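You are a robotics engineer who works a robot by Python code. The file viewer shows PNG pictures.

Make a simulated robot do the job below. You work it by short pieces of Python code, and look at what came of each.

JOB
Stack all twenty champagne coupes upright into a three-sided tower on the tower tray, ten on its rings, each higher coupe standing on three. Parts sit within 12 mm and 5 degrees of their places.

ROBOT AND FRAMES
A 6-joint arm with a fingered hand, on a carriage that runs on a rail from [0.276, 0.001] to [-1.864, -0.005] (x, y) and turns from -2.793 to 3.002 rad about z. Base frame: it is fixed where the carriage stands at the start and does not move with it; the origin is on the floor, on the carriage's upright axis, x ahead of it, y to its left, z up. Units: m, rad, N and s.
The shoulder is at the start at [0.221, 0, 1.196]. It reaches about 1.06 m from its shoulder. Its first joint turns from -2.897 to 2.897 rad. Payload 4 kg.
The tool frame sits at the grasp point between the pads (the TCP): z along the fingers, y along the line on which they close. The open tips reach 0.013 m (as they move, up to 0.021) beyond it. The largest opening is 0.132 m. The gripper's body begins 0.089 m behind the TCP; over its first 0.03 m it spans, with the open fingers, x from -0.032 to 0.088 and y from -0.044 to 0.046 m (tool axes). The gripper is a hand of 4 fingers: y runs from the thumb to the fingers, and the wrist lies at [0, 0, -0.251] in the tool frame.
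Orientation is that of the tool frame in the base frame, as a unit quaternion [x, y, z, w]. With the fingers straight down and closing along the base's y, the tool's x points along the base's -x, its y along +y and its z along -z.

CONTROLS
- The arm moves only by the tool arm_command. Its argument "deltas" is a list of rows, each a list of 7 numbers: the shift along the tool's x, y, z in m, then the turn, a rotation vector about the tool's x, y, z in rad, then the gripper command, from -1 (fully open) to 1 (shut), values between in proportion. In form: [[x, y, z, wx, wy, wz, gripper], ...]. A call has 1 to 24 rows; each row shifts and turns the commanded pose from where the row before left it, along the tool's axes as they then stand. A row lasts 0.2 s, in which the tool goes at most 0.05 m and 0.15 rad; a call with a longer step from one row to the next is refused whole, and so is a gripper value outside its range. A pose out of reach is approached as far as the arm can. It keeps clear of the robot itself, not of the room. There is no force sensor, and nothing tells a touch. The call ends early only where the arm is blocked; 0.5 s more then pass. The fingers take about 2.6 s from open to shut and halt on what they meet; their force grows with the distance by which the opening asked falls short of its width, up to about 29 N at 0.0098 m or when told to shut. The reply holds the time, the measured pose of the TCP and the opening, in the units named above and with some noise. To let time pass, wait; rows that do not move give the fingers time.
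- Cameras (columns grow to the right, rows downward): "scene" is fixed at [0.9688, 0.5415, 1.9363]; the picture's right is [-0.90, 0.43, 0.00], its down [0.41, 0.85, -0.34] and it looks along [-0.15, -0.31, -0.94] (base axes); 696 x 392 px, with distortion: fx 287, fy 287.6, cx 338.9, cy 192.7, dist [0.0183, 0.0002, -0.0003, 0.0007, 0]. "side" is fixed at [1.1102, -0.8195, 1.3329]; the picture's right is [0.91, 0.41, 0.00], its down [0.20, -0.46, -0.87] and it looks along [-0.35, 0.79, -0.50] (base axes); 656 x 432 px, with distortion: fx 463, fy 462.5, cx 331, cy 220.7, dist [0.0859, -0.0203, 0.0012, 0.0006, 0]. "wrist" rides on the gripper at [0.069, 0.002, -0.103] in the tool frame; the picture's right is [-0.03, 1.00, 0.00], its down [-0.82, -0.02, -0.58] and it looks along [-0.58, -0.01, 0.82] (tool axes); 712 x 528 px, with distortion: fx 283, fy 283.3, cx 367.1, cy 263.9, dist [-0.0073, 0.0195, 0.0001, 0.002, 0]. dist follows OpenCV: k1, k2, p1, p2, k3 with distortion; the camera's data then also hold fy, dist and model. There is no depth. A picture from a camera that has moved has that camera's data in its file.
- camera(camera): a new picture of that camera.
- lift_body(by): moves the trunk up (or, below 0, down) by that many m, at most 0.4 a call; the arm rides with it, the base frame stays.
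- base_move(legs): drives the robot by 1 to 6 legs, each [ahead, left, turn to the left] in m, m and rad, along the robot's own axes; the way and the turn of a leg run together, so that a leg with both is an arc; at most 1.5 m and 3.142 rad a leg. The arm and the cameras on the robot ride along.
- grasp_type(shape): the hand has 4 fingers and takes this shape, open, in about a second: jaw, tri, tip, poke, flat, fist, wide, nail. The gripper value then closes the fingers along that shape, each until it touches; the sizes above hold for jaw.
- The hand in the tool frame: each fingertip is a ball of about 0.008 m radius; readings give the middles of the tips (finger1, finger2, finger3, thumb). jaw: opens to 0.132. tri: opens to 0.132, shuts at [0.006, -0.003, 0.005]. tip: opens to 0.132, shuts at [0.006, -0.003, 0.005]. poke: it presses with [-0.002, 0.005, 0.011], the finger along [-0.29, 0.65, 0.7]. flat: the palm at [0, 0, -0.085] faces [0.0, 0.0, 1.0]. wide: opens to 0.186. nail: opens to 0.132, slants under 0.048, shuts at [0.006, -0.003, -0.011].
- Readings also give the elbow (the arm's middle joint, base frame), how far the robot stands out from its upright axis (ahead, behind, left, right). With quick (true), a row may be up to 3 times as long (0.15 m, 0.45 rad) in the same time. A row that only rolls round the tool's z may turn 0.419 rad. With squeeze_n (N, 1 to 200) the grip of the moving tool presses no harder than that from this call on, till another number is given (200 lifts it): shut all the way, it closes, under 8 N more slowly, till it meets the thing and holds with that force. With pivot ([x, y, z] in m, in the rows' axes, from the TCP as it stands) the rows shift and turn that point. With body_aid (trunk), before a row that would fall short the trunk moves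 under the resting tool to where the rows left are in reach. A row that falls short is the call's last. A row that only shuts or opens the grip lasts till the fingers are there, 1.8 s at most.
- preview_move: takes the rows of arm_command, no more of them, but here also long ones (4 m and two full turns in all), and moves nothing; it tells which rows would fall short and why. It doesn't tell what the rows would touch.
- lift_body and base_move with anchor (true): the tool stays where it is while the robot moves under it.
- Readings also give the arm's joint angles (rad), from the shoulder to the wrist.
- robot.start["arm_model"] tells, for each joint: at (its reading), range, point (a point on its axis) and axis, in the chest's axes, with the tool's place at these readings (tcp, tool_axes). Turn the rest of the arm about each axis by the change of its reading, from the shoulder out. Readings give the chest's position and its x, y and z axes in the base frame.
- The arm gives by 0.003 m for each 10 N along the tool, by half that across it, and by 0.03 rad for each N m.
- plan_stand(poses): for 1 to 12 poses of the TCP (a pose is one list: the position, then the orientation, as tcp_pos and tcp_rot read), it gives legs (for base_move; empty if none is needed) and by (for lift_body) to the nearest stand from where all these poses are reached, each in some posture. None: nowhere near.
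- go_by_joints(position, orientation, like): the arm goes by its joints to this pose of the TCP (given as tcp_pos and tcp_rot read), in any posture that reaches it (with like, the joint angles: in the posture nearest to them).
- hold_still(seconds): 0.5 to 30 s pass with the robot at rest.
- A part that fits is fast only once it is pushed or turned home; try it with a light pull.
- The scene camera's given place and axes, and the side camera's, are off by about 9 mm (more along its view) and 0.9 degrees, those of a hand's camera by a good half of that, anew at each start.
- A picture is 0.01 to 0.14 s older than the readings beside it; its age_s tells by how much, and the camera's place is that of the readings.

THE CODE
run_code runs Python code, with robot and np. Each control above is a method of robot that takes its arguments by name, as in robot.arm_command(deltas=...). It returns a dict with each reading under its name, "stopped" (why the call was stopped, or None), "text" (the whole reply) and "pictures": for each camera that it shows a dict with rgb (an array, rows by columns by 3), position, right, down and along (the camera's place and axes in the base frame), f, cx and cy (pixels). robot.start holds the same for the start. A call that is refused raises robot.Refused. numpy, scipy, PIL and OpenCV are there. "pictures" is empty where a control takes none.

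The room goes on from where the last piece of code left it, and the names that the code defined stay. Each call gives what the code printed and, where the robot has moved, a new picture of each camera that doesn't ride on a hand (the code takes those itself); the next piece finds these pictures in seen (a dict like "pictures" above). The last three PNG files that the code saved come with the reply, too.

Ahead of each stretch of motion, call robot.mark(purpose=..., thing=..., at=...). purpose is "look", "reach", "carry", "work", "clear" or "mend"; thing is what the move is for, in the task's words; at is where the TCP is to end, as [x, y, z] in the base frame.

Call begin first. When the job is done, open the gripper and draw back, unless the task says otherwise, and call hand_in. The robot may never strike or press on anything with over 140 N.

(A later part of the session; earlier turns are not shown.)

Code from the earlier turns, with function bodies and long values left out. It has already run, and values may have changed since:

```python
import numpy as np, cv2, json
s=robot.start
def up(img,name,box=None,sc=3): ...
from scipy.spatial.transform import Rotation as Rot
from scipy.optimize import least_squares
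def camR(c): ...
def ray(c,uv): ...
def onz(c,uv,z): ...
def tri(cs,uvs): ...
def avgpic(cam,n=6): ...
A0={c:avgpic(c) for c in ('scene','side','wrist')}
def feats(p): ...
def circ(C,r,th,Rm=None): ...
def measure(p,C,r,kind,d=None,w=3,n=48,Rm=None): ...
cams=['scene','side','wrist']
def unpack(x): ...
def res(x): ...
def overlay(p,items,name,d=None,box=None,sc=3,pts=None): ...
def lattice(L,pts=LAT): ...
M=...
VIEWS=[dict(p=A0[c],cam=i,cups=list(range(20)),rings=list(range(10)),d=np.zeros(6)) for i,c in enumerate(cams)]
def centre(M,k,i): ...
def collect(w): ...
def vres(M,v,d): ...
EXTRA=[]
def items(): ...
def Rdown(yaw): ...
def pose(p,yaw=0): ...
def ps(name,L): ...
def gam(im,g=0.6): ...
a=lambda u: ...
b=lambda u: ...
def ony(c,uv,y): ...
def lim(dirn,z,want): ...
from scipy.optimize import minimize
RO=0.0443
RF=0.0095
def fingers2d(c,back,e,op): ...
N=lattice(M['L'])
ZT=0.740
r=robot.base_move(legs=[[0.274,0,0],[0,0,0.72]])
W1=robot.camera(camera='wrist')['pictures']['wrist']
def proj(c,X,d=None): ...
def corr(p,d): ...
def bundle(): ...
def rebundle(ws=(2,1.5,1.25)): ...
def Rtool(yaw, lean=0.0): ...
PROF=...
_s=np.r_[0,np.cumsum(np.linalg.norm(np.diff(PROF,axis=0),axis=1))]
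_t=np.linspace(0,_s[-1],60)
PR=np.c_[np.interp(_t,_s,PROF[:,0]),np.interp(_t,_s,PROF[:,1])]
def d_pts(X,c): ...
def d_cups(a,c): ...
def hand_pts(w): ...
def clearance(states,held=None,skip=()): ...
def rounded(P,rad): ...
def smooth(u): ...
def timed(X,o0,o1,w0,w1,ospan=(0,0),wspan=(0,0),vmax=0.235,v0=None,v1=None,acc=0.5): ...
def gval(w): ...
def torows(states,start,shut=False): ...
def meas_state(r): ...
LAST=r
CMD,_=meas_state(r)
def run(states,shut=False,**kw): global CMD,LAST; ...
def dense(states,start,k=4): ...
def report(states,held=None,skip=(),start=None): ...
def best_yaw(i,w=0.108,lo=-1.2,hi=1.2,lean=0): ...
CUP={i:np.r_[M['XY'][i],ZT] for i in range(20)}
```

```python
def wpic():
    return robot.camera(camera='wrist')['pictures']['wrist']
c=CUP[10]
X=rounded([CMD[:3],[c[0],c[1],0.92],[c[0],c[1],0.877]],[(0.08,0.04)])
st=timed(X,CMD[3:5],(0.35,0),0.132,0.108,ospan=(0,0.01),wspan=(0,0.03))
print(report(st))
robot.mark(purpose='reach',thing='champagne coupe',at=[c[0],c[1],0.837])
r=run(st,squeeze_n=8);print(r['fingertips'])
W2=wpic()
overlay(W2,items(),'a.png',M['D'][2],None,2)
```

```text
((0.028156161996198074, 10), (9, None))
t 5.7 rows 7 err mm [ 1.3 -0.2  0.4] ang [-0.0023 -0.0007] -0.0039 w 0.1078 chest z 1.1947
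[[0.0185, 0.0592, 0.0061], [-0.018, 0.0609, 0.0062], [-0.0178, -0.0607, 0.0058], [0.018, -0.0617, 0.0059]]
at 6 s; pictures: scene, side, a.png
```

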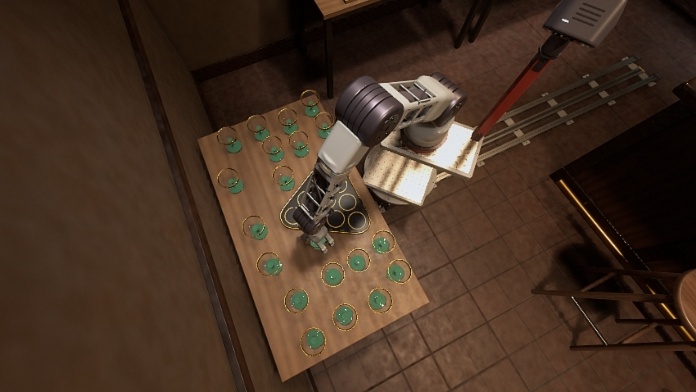

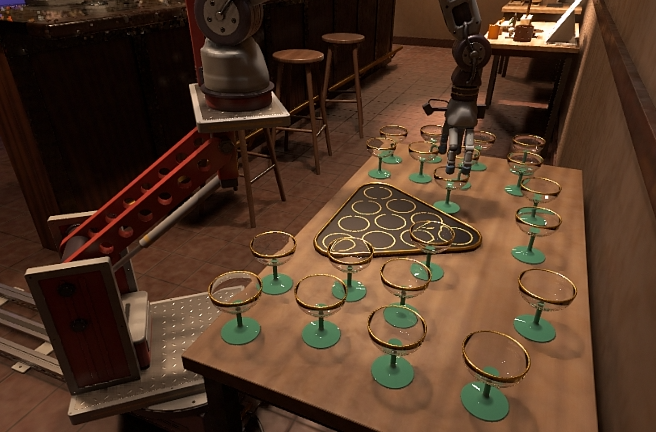

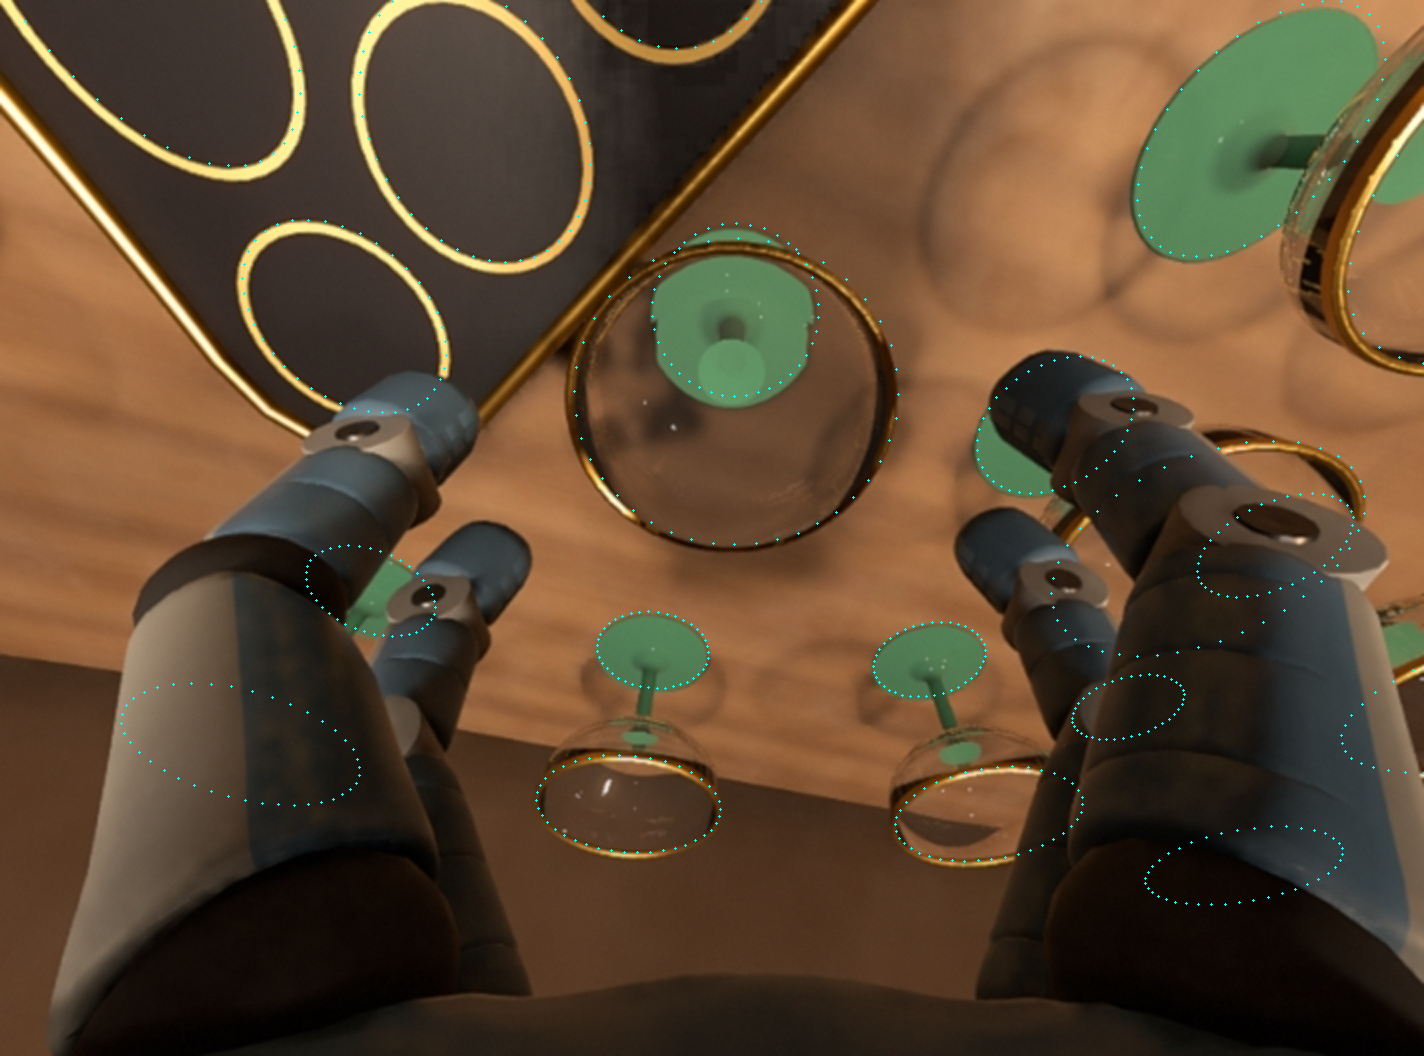

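```python
W2b=wpic();print(W2['position'],W2b['position'],W2['along'],W2b['along'],W2['age_s'],W2b['age_s'])
VIEWS.append(dict(p=W2b,cam=2,cups=[9,10,12,13,14,16],rings=[6,7,8,9],d=np.zeros(6)))
rebundle((3,2,1.5,1.25));print(M['XY'][10])
overlay(W2b,items(),'a.png',M['D'][2]+VIEWS[-1]['d'],(200,60,560,340),4)
up(gam(seen['side']['rgb']),'b.png',(410,90,510,220),8)
```

```text
[0.8862 0.2798 0.98  ] [0.8862 0.2798 0.98  ] [ 0.5498  0.182  -0.8152] [ 0.5498  0.182  -0.8152] 0.041 0.041
Dw [-0.0024  0.0026  0.0025  0.0003  0.0016  0.005 ] sd [0.0009 0.001  0.0007 0.0011 0.0012 0.0012]
L [0.8443 0.1523 0.0022 0.091 ] z [0.7413 0.8385 0.7487] r [0.0339 0.0429 0.0369] sd [0.0009 0.0008 0.0012 0.0001 0.0009 0.0009 0.0009]
[ 0.0001  0.0002  0.0001 -0.0005  0.0013 -0.    ] 588 0.14
[-0.0004  0.0002  0.0001 -0.001  -0.0005 -0.001 ] 516 0.15
[ 0.0002 -0.0004 -0.0001  0.0015 -0.0007  0.0014] 349 0.16
[0.9516 0.2985]
at 6 s; pictures: a.png, b.png
```

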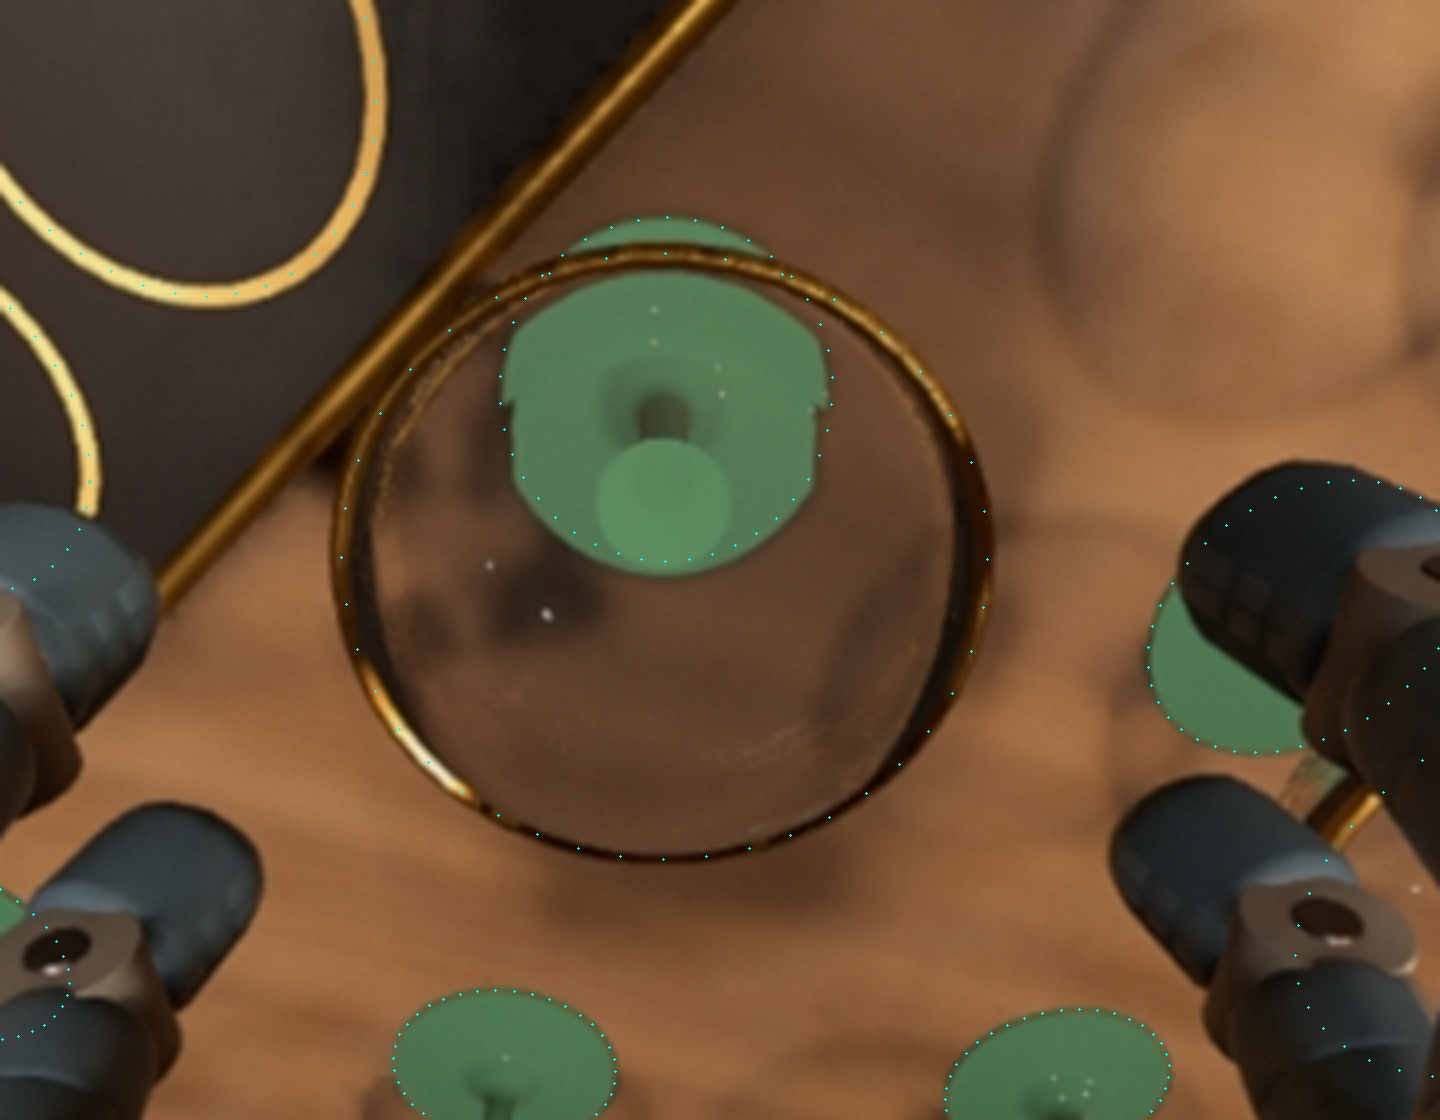

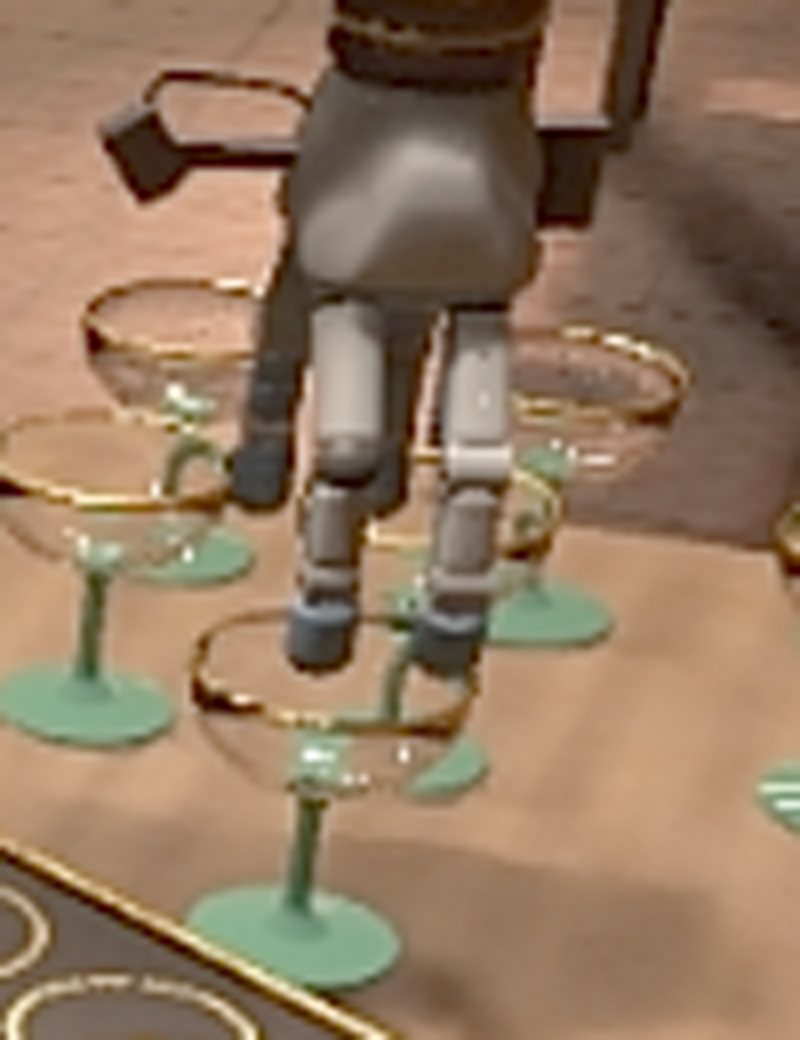

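```python
CUP={i:np.r_[M['XY'][i],ZT] for i in range(20)}
c=CUP[10]
X=rounded([CMD[:3],[c[0]-0.0005,c[1],0.8375]],[])
st=timed(X,CMD[3:5],CMD[3:5],0.108,0.108,vmax=0.12)
r=run(st)
W3=wpic()
r=robot.arm_command(deltas=[[0,0,0,0,0,0,1]],squeeze_n=8);LAST=r
print(r['text'])
W4=wpic()
overlay(W4,items(),'a.png',M['D'][2],None,2)
```

```text
t 6.7 rows 3 err mm [-0.7 -0.6  1.8] ang [-0.0023 -0.0007] -0.0039 w 0.1055 chest z 1.1948
time_s: 9.0
tcp_pos: [0.9503, 0.298, 0.839]
tcp_rot: [-0.173, 0.985, -0.003, 0.0]
width: 0.0719
shape: jaw
fingertips: [[0.0175, 0.0419, 0.0046], [-0.0174, 0.0428, 0.0045], [-0.0176, -0.0464, 0.0049], [0.0197, -0.0441, 0.0054]]
joint angles: [0.428, 0.909, 0.0, 1.857, -0.012, 0.375, -1.62]
elbow: [0.7806, 0.2504, 1.4231]
joints allow a turn about the tool's z of: [4.538, -1.396]
trunk travel left (down, up): [-0.511, 0.117]
robot x, y, heading: [0.2723, -0.0014, 0.714]
stands out: [0.768, 1.872, 1.65, 0.3]
chest position: [0.4393, 0.1453, 1.1947]
chest axes: [[0.7533, 0.6577, 0.0], [-0.6577, 0.7533, 0.0], [0.0, 0.0, 1.0]]
at 9 s; pictures: scene, side, a.png
```

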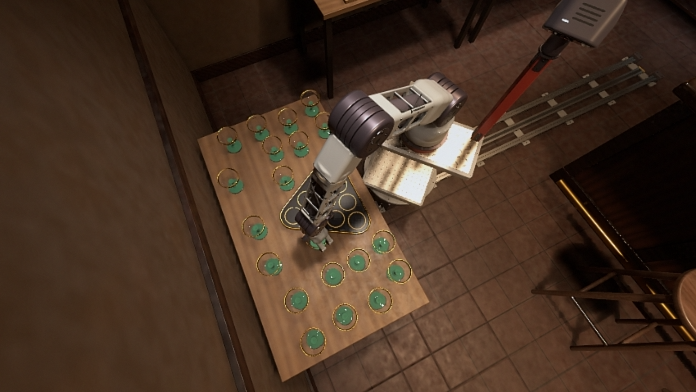

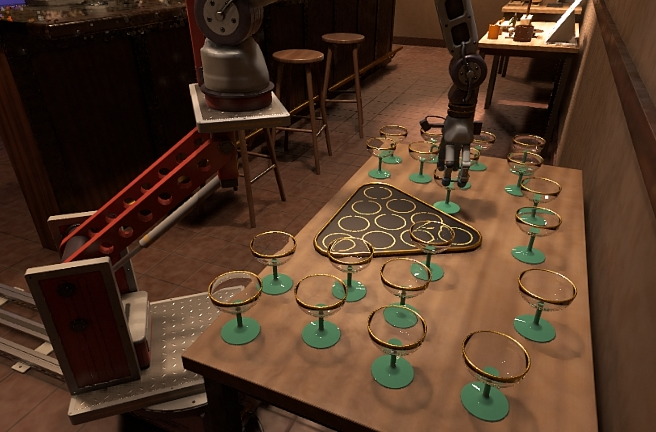

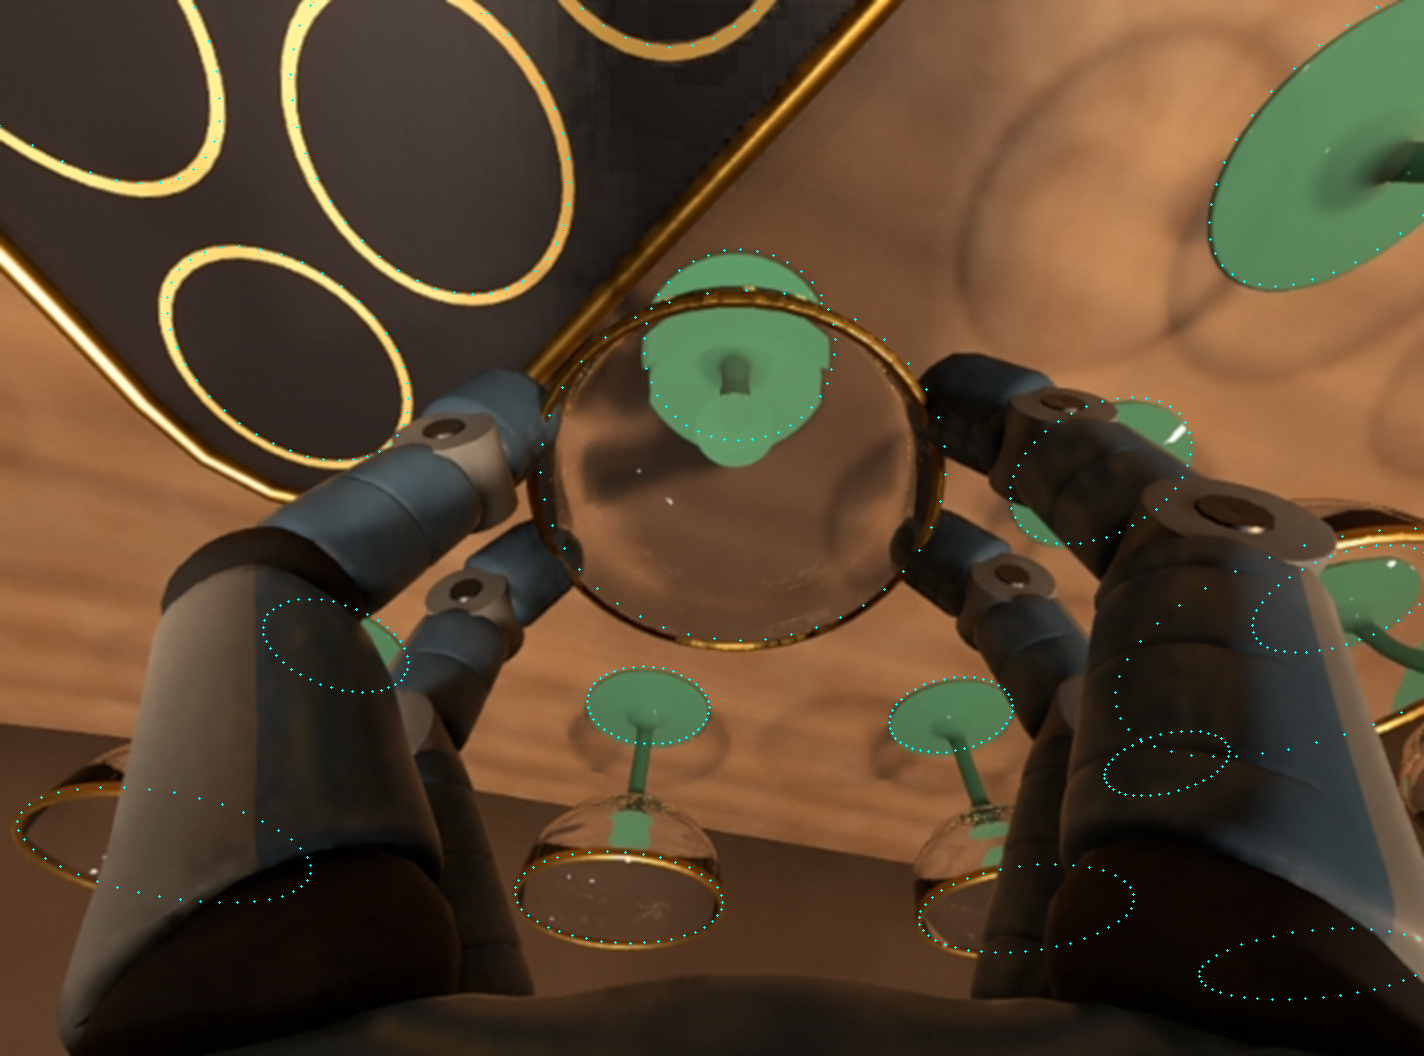

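```python
def toolcam(p,r):
    """the picture with its camera expressed in the tool frame (calibrated)"""
    q=dict(p);q['position']=TC['position'];q['right'],q['down'],q['along']=TC['right'],TC['down'],TC['along'];return corr(q,M['D'][2])
Rt0=Rot.from_quat(s['tcp_rot']).as_matrix()
def mk_tc(p,r):
    R=Rot.from_quat(r['tcp_rot']).as_matrix()
    return np.r_[R.T@(p['position']-r['tcp_pos']),R.T@p['right'],R.T@p['down'],R.T@p['along']]
TCS=[mk_tc(A0['wrist'],s),mk_tc(W4,LAST)];print(TCS)
_m=np.mean(TCS,0);TC={'position':_m[:3],'right':_m[3:6],'down':_m[6:9],'along':_m[9:]}
def band(p,C,r,Rm,n=72,w=7):
    """outer/inner silhouettes are unreliable; use the gold ridge"""
    return measure(p,C,r,'gold',None,w=w,n=n,Rm=Rm)
def fit_held(p,r,lean=0.,x0=None,show=None):
    q=toolcam(p,r);R0=Rtool(0,lean).T   # world-up frame in tool axes
    x=np.array([0,0,-0.002,0,0.]) if x0 is None else np.array(x0,float)
    def geo(x):
        Rm=R0@Rot.from_rotvec([x[3],x[4],0]).as_matrix();return x[:3],Rm
    for w in (6,4,2.5,2):
        Cc,Rm=geo(x);m=measure(q,Cc,M['r'][1],'gold',None,w=w,n=120,Rm=Rm)
        hf=M['z'][1]-M['z'][0]
        g=measure(q,Cc-hf*Rm[:,2],M['r'][0],'green',None,w=w,n=120,Rm=Rm)
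        if g is not None:  # only the part of the foot seen beside the bowl
            hull=proj(q,circ(Cc,0.0465,np.linspace(0,6.28,60),Rm)).astype(np.float32)
            k=np.array([cv2.pointPolygonTest(hull,(float(u[0]),float(u[1])),True)<-1 for u in g[1]]);g=tuple(a[k] for a in g) if k.sum()>5 else None
        def f(x):
            Cc,Rm=geo(x);e=[np.sum((proj(q,circ(Cc,M['r'][1],m[0],Rm))-m[1])*m[2],1)]
            if g is not None: e.append(np.sum((proj(q,circ(Cc-hf*Rm[:,2],M['r'][0],g[0],Rm))-g[1])*g[2],1))
            return np.r_[np.concatenate(e),x[3:]/0.1]
        o=least_squares(f,x,loss='cauchy',f_scale=0.5,x_scale=[.001]*3+[.01]*2);x=o.x
    Cc,Rm=geo(x)
    if show: overlay(q,[(Cc,M['r'][1],Rm),(Cc-hf*Rm[:,2],M['r'][0],Rm)],show,None,(200,80,540,370),4,np.r_[m[1],g[1]] if g is not None else m[1])
    return dict(x=x,rim=Cc,foot=Cc-(M['z'][1]-ZT)*Rm[:,2],up=Rm[:,2],n=(len(m[0]),0 if g is None else len(g[0])),res=float(np.median(np.abs(o.fun))))
h3=fit_held(W3,LAST,show='b.png');h4=fit_held(W4,LAST,show='a.png');print(h3);print(h4)
def onx(c,uv,x):
    r=ray(c,uv);p=np.array(c['position']);t=(x-p[0])/r[:,0];return p+r*t[:,None]
q=toolcam(W4,LAST)
for nm,near,far in (('closed',[(443,429),(1063,403),(1236,512)],[(463,590),(1011,575)]),('108',[(357,431),(1134,405),(1275,520)],[(428,595),(1063,579)]),('open',[(307,433),(1176,405),(1257,517)],[(395,598),(1095,581)])):
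    print(nm,onx(q,np.array(near)/2-.5,0.028),onx(q,np.array(far)/2-.5,-0.008))
```

```text
[array([ 0.0692,  0.0027, -0.103 , -0.0266,  0.9997,  0.0004, -0.8171, -0.0215, -0.5763, -0.576 , -0.0157,  0.8173]), array([ 0.068 ,  0.0021, -0.1034, -0.0238,  0.9996, -0.0022, -0.8156, -0.0207, -0.5782, -0.5781, -0.0119,  0.8158])]
{'x': array([-0.002 ,  0.0001,  0.    , -0.0005,  0.0028]), 'rim': array([-0.002 ,  0.0001,  0.    ]), 'foot': array([-0.0017,  0.    ,  0.0985]), 'up': array([-0.0028,  0.0005, -1.    ]), 'n': (39, 29), 'res': 0.17524611044709099}
{'x': array([-0.0018, -0.0012, -0.0005,  0.0033,  0.003 ]), 'rim': array([-0.0018, -0.0012, -0.0005]), 'foot': array([-0.0015, -0.0009,  0.098 ]), 'up': array([-0.003 , -0.0033, -1.    ]), 'n': (42, 30), 'res': 0.15254105153493291}
closed [[ 0.028  -0.0467 -0.021 ]
 [ 0.028   0.0512 -0.0181]
 [ 0.028   0.0553 -0.0495]] [[-0.008  -0.0558 -0.0179]
 [-0.008   0.0524 -0.0174]]
108 [[ 0.028  -0.0603 -0.0209]
 [ 0.028   0.0612 -0.0197]
 [ 0.028   0.0581 -0.0512]] [[-0.008  -0.0623 -0.0191]
 [-0.008   0.0617 -0.019 ]]
open [[ 0.028  -0.068  -0.0212]
 [ 0.028   0.0672 -0.0202]
 [ 0.028   0.0567 -0.0506]] [[-0.008  -0.0685 -0.0197]
 [-0.008   0.0674 -0.0197]]
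at 9 s; pictures: b.png, a.png
```

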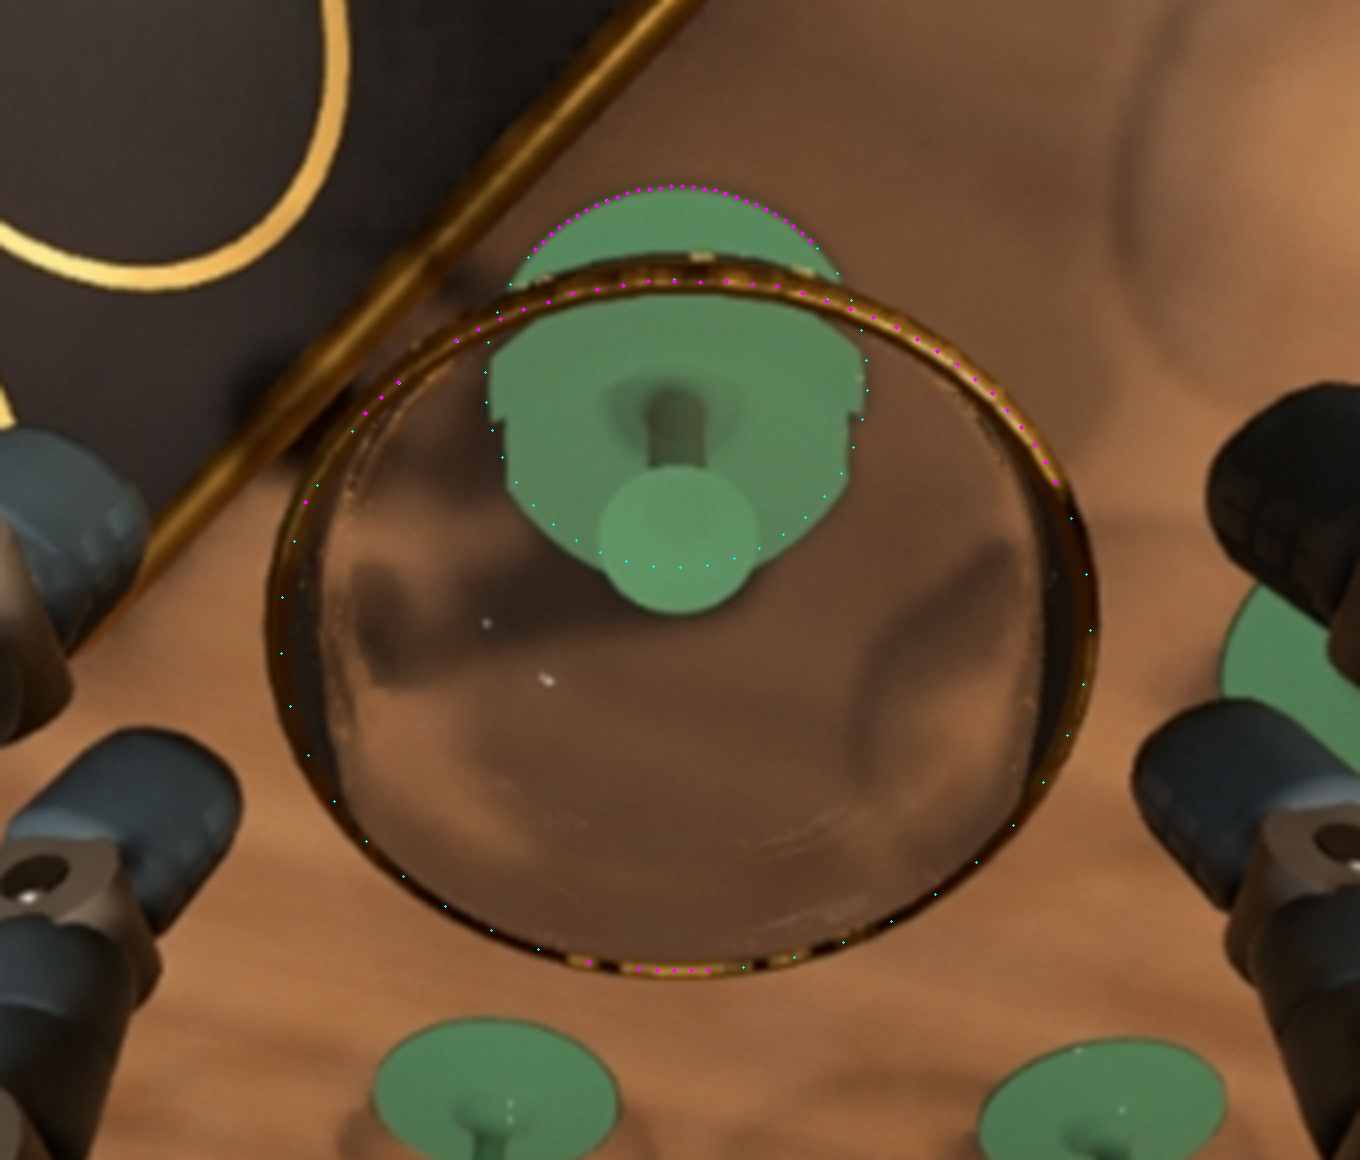

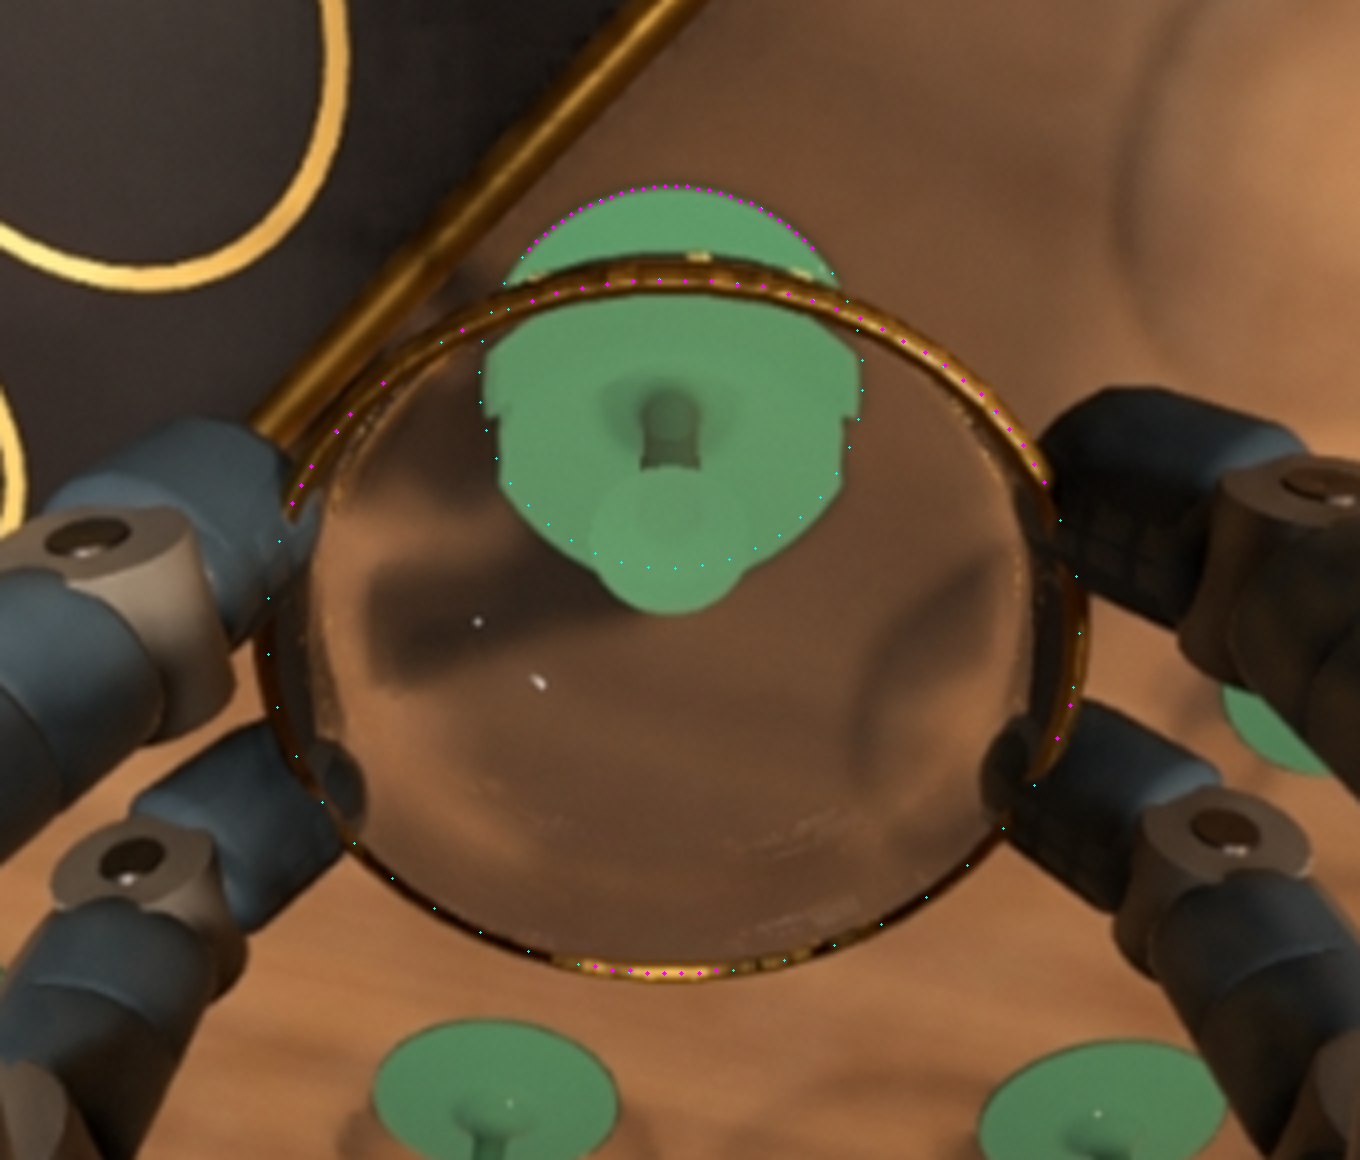

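```python
ZTRAY=0.7482;HC=0.099
def hand_pts(w):
    v=w/2+0.008;vk=0.052+(v-0.044)*0.53   # tip and last knuckle
    P=[(sx*0.018,sy*(v+(vk-v)*t),0.005-0.024*t,0.0085+0.002*t) for sx in(1,-1) for sy in(1,-1) for t in(0,.2,.4,.7,1)]
    P+=[(sx*0.018,sy*0.056,z,0.012) for sx in(1,-1) for sy in(1,-1) for z in(-0.035,-0.05,-0.07)]
    P+=[(sx*0.018,sy*0.03,-0.105,0.02) for sx in(1,-1) for sy in(1,-1)]+[(0.07,0,-0.112,0.026),(0,0,-0.2,0.06)]
    return np.array(P)
N=lattice(M['L'])
def cons(x):
    P=N+x[:20].reshape(10,2)/1000;r=[x[20]**2-np.sum(x[:20].reshape(10,2)**2,1)]
    r.append([(np.linalg.norm(P[i]-P[j])-2*RO)*1000-4.5 for i in range(10) for j in range(i) if np.linalg.norm(N[i]-N[j])<0.1])
    b=np.radians(x[21]);u=np.array([np.cos(b),np.sin(b)]);v=np.array([-u[1],u[0]])
    F=[P[2]+a*u+sg*0.051*v for a in(.018,-.018) for sg in(1,-1)]
    r.append([(np.linalg.norm(f-P[j])-RO-0.0084)*1000-2.0 for f in F for j in(1,5,6)])
    return np.concatenate(r)
o=minimize(lambda x:x[20]+0.003*np.sum(x[:20]**2),np.r_[np.zeros(20),10,-60],constraints={'type':'ineq','fun':cons},method='SLSQP',options={'maxiter':500})
OFF=o.x[:20].reshape(10,2)/1000;print(o.x[20:].round(1),(OFF*1e3).round(1).tolist())
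TGT={k:np.r_[N[k]+OFF[k],ZTRAY] for k in range(10)}

def path_ok(st,held,skip,near,need):
    """clearance along the way; near the two ends only contact is ruled out"""
    S=dense(st,CMD);c=clearance(S,held,skip);worst=9
    for q,(h,b) in zip(S,c):
        dxy=min(np.linalg.norm(q[:2]-e[:2]) for e in near)
        req=min(need,0.0005+0.8*dxy)
        worst=min(worst,min(h[0],b[0])-req)
    return worst
def plan_move(p1,o1,w1,held=None,skip=(),zmin=0,need=0.016,tail=0.012,head=0.012,v0=None,v1=None,via=None,ohead=0.02):
    p0=CMD[:3];best=None
    for zt in np.arange(max(zmin,p0[2]+0.02,p1[2]+tail+0.008),1.32,0.008):
        for ra,rb in ((0.16,0.16),(0.16,0.08),(0.08,0.16),(0.08,0.08),(0.05,0.05)):
            P=[p0,[*p0[:2],zt]]+([[*via,zt]] if via is not None else [])+[[*p1[:2],zt],p1]
            rad=[(zt-p0[2]-head,ra)]+([(0.15,0.15)] if via is not None else [])+[(rb,zt-p1[2]-tail)]
            X=rounded(P,rad)
            st=timed(X,CMD[3:5],o1,CMD[5],w1,ospan=(ohead,tail+0.01),wspan=(ohead,0.03),v0=v0,v1=v1)
            if path_ok(st,held,skip,[p0,p1],need)>0: return st,zt
    raise RuntimeError('no path')
def check_reach(st,shut=False):
    rows=torows(st,CMD,shut)
    if len(rows)>24:
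        idx=np.unique(np.linspace(0,len(st)-1,24).round().astype(int));rows=torows(st[idx],CMD,shut)
    return robot.preview_move(deltas=rows)
HELD=dict(i=10,h=h4,zg=LAST['tcp_pos'][2],z0=ZT,lean=0.)
CMD[5]=0.072
HOV=0.022
def plan_carry(k,yaw,**kw):
    i=HELD['i'];R=Rtool(yaw,HELD['lean']);p1=TGT[k]+[0,0,HOV]-R@HELD['h']['foot']
    zmin=max(0.785,TGT[k][2]+HOV+0.02)+HELD['h']['foot'][2]
    st,zt=plan_move(p1,(yaw,HELD['lean']),CMD[5],held=(i,HELD['h']['foot']),zmin=zmin,v0=(0.006,0.06),**kw)
    return st,zt,p1
st,zt,p1=plan_carry(9,0.2);print(zt,len(st),report(st,(10,h4['foot'])));print(st)
pv=check_reach(st,True);print(pv['text'],pv.keys())
```

```text
[  6.  -59.9] [[-0.1, -6.0], [-2.5, -3.9], [-5.7, -1.9], [-0.0, 0.1], [0.5, -2.9], [0.0, 0.0], [4.4, 4.0], [2.3, -1.8], [4.6, 0.2], [5.2, -2.8]]
0.8881553079364369 7 ((0.0469401846614342, 14), (0.06583430753810732, 14))
[[0.9511 0.2985 0.8459 0.35   0.     0.072 ]
 [0.9536 0.2919 0.8692 0.3422 0.     0.072 ]
 [0.9667 0.2563 0.8859 0.3031 0.     0.072 ]
 [0.9823 0.2137 0.8881 0.2508 0.     0.072 ]
 [0.9973 0.1727 0.8865 0.2092 0.     0.072 ]
 [1.0055 0.1504 0.8775 0.2    0.     0.072 ]
 [1.0055 0.1504 0.8682 0.2    0.     0.072 ]]
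every row is in reach
fingertips at the last pose, as now bent (base frame): [[0.98, 0.188, 0.863], [1.015, 0.196, 0.863], [1.033, 0.109, 0.863], [0.996, 0.104, 0.863]] dict_keys(['stopped', 'text', 'every row is in reach', 'fingertips at the last pose, as now bent (base frame)', 'pictures'])
at 9 s; pictures: scene, side
```

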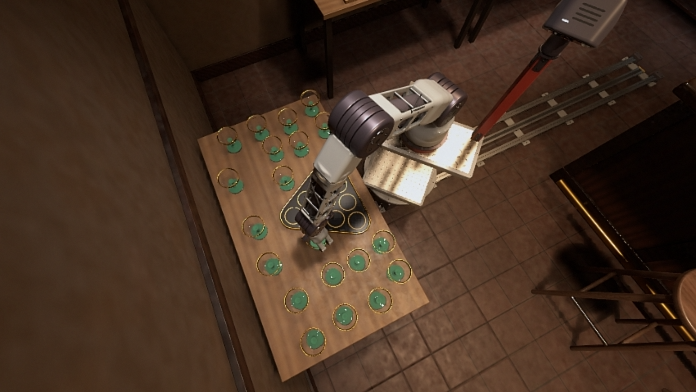

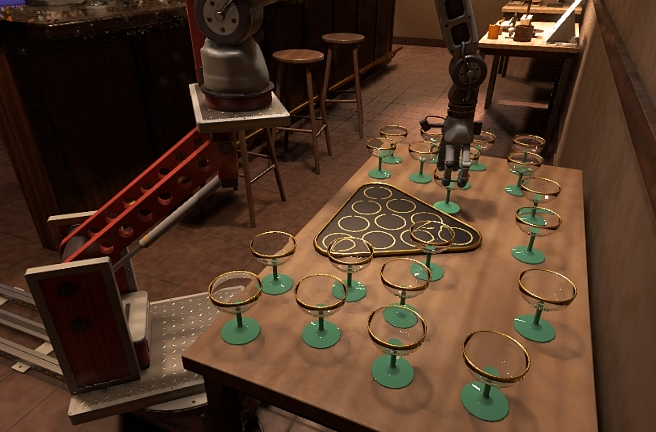

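```python
robot.mark(purpose='carry',thing='champagne coupe',at=list(map(float,p1-[0,0,HOV])))
r=run(st,shut=True);print(r['fingertips'])
W5=wpic();TCS.append(mk_tc(W5,LAST));print(TCS[-1])
h5=fit_held(W5,LAST,x0=h4['x'],show='a.png');print(h5)
def tool_world(p):
    """tool pose implied by the picture's camera pose"""
    Rc=camR(p);Rt=camR(TC);R=Rc@Rt.T;return np.array(p['position'])-R@TC['position'],R
tp,tR=tool_world(W5);print(tp,LAST['tcp_pos'],'foot',tp+tR@h5['foot'],'rim',tp+tR@h5['rim'],'tgt',TGT[9])
overlay(W5,items(),'b.png',M['D'][2],None,2)
```

```text
t 10.8 rows 7 err mm [ 0.9  0.1 -0.8] ang [0.0043 0.0022] 0.0018 w 0.0713 chest z 1.1947
[[0.0175, 0.0419, 0.0046], [-0.0183, 0.0443, 0.0049], [-0.0176, -0.0464, 0.0049], [0.0197, -0.0441, 0.0054]]
[ 0.069   0.0025 -0.1047 -0.0264  0.9996 -0.0022 -0.8161 -0.0227 -0.5775 -0.5772 -0.0134  0.8164]
{'x': array([-0.0016, -0.001 , -0.0007,  0.0008,  0.005 ]), 'rim': array([-0.0016, -0.001 , -0.0007]), 'foot': array([-0.0011, -0.0009,  0.0978]), 'up': array([-0.005 , -0.0008, -1.    ]), 'n': (45, 30), 'res': 0.13620619423407737}
[1.0059 0.1506 0.8689] [1.0064, 0.1505, 0.8674] foot [1.0074 0.1502 0.7712] rim [1.0077 0.1499 0.8696] tgt [1.0072 0.1499 0.7482]
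at 11 s; pictures: scene, side, a.png, b.png
```

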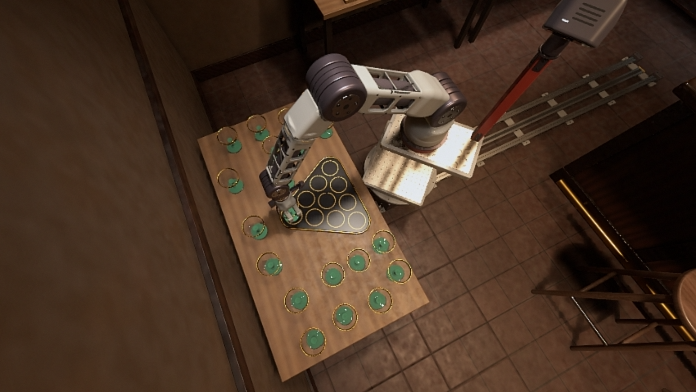

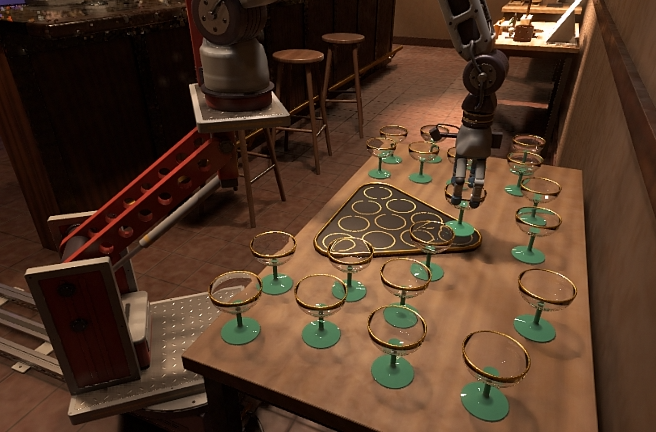

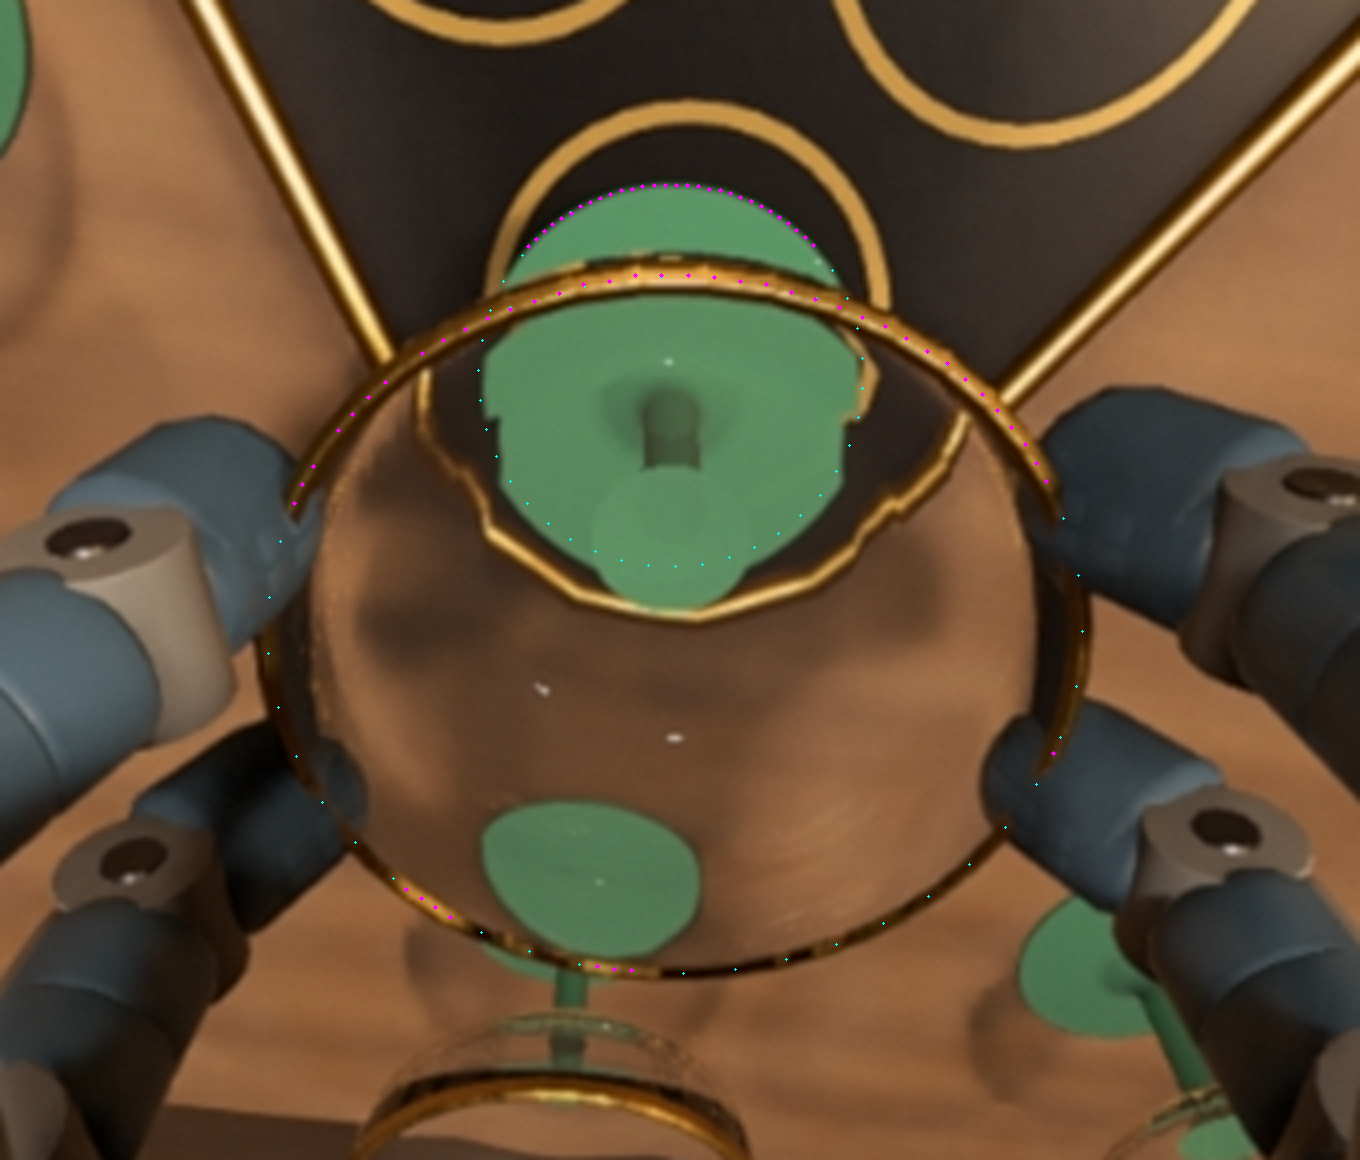

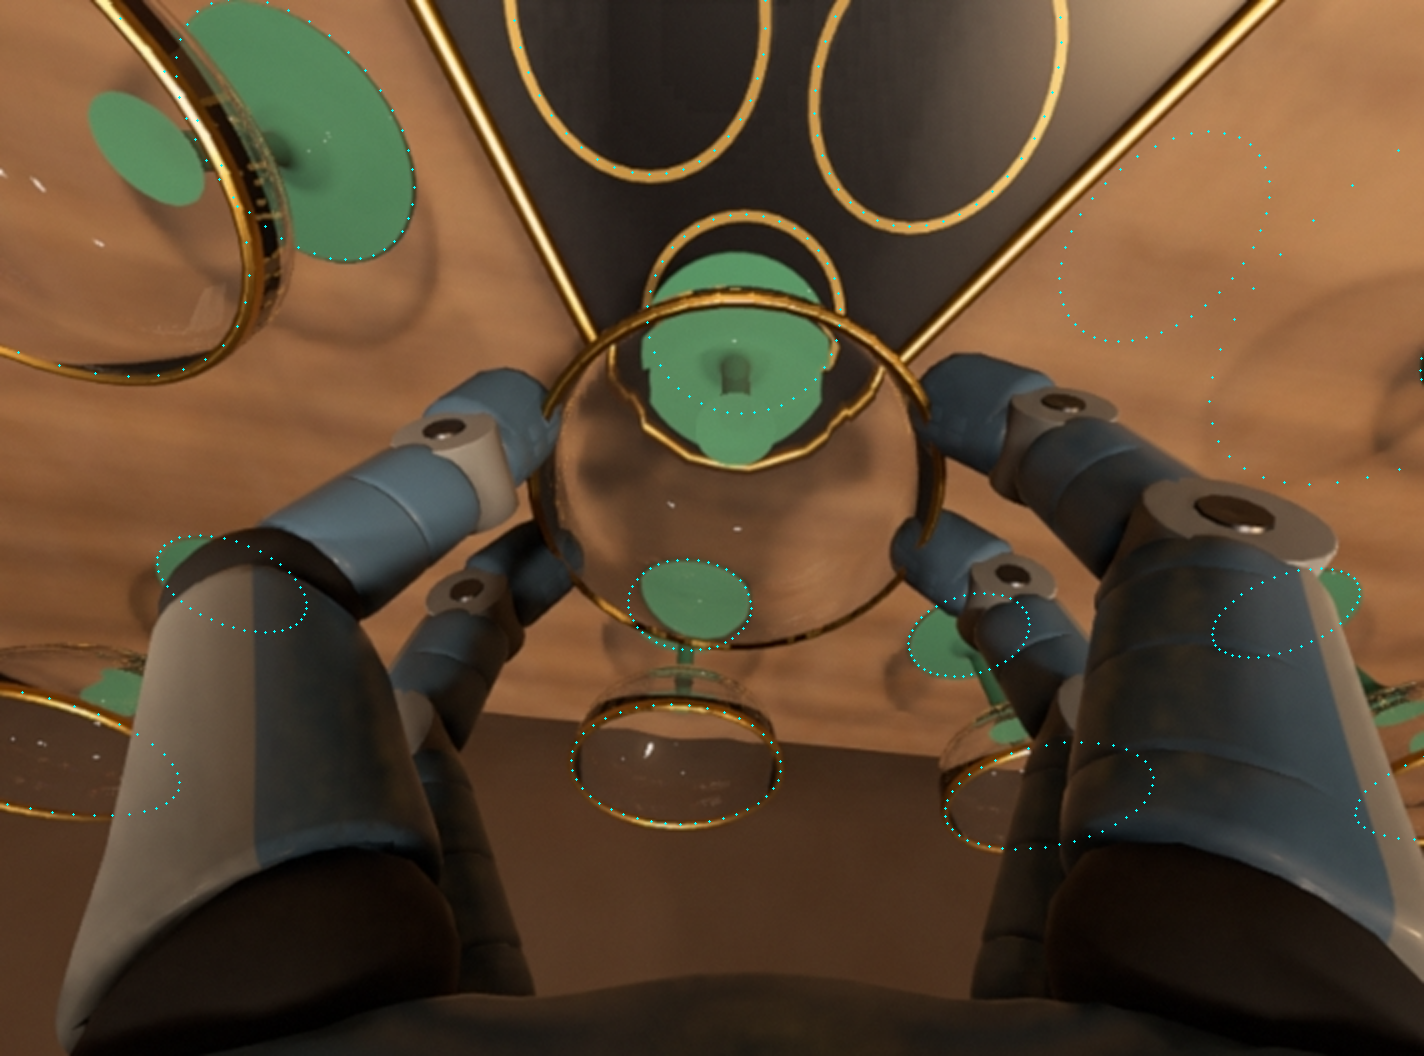

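```python
VIEWS.append(dict(p=W5,cam=2,cups=[7,9,13],rings=[7,8],d=np.zeros(6)))
def held_world(p,h):
    tp,tR=tool_world(p);return tp+tR@h['foot'],tp+tR@h['rim']
def descend(delta,o1=None):
    X=rounded([CMD[:3],CMD[:3]+[delta[0],delta[1],delta[2]*0.45],CMD[:3]+delta],[(0.004,0.004)])
    st=timed(X,CMD[3:5],CMD[3:5] if o1 is None else o1,CMD[5],CMD[5],vmax=0.07,v1=(0.005,0.025),acc=0.3)
    return run(st,shut=True)
f,rm=held_world(W5,h5)
d=TGT[9]-np.r_[(0.7*f+0.3*rm)[:2],f[2]]-[0,0,0.0005];print(d)
descend(d)
W6=wpic();h6=fit_held(W6,LAST,x0=h5['x']);print(h6,held_world(W6,h6))
robot.mark(purpose='clear',thing='champagne coupe',at=list(map(float,CMD[:3]+[0,0,0.04])))
r=robot.arm_command(deltas=[[0,0,0,0,0,0,gval(0.10)]]);LAST=r;CMD[5]=0.10;print(r['time_s'],r['width'],r['fingertips'])
W7=wpic();h7=fit_held(W7,LAST,x0=h6['x'],show='a.png');print(h7,held_world(W7,h7))
```

```text
[-0.0003 -0.0003 -0.0235]
t 11.8 rows 4 err mm [0.7 0.8 1.4] ang [0.0043 0.002 ] -0.0002 w 0.0712 chest z 1.1948
{'x': array([-0.0016, -0.0009, -0.001 , -0.0023,  0.0045]), 'rim': array([-0.0016, -0.0009, -0.001 ]), 'foot': array([-0.0011, -0.0011,  0.0975]), 'up': array([-0.0045,  0.0023, -1.    ]), 'n': (47, 30), 'res': 0.11336263130900409} (array([1.006 , 0.1498, 0.748 ]), array([1.0063, 0.15  , 0.8465]))
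13.4 0.0996 [[0.0185, 0.0578, 0.0057], [-0.0181, 0.0587, 0.0058], [-0.0178, -0.0574, 0.0043], [0.0187, -0.0575, 0.0054]]
{'x': array([-0.0016, -0.0006, -0.0013, -0.0063,  0.0034]), 'rim': array([-0.0016, -0.0006, -0.0013]), 'foot': array([-0.0012, -0.0012,  0.0971]), 'up': array([-0.0034,  0.0063, -1.    ]), 'n': (47, 30), 'res': 0.13745118098379117} (array([1.0061, 0.1497, 0.7479]), array([1.0062, 0.1502, 0.8464]))
at 13 s; pictures: scene, side, a.png
```

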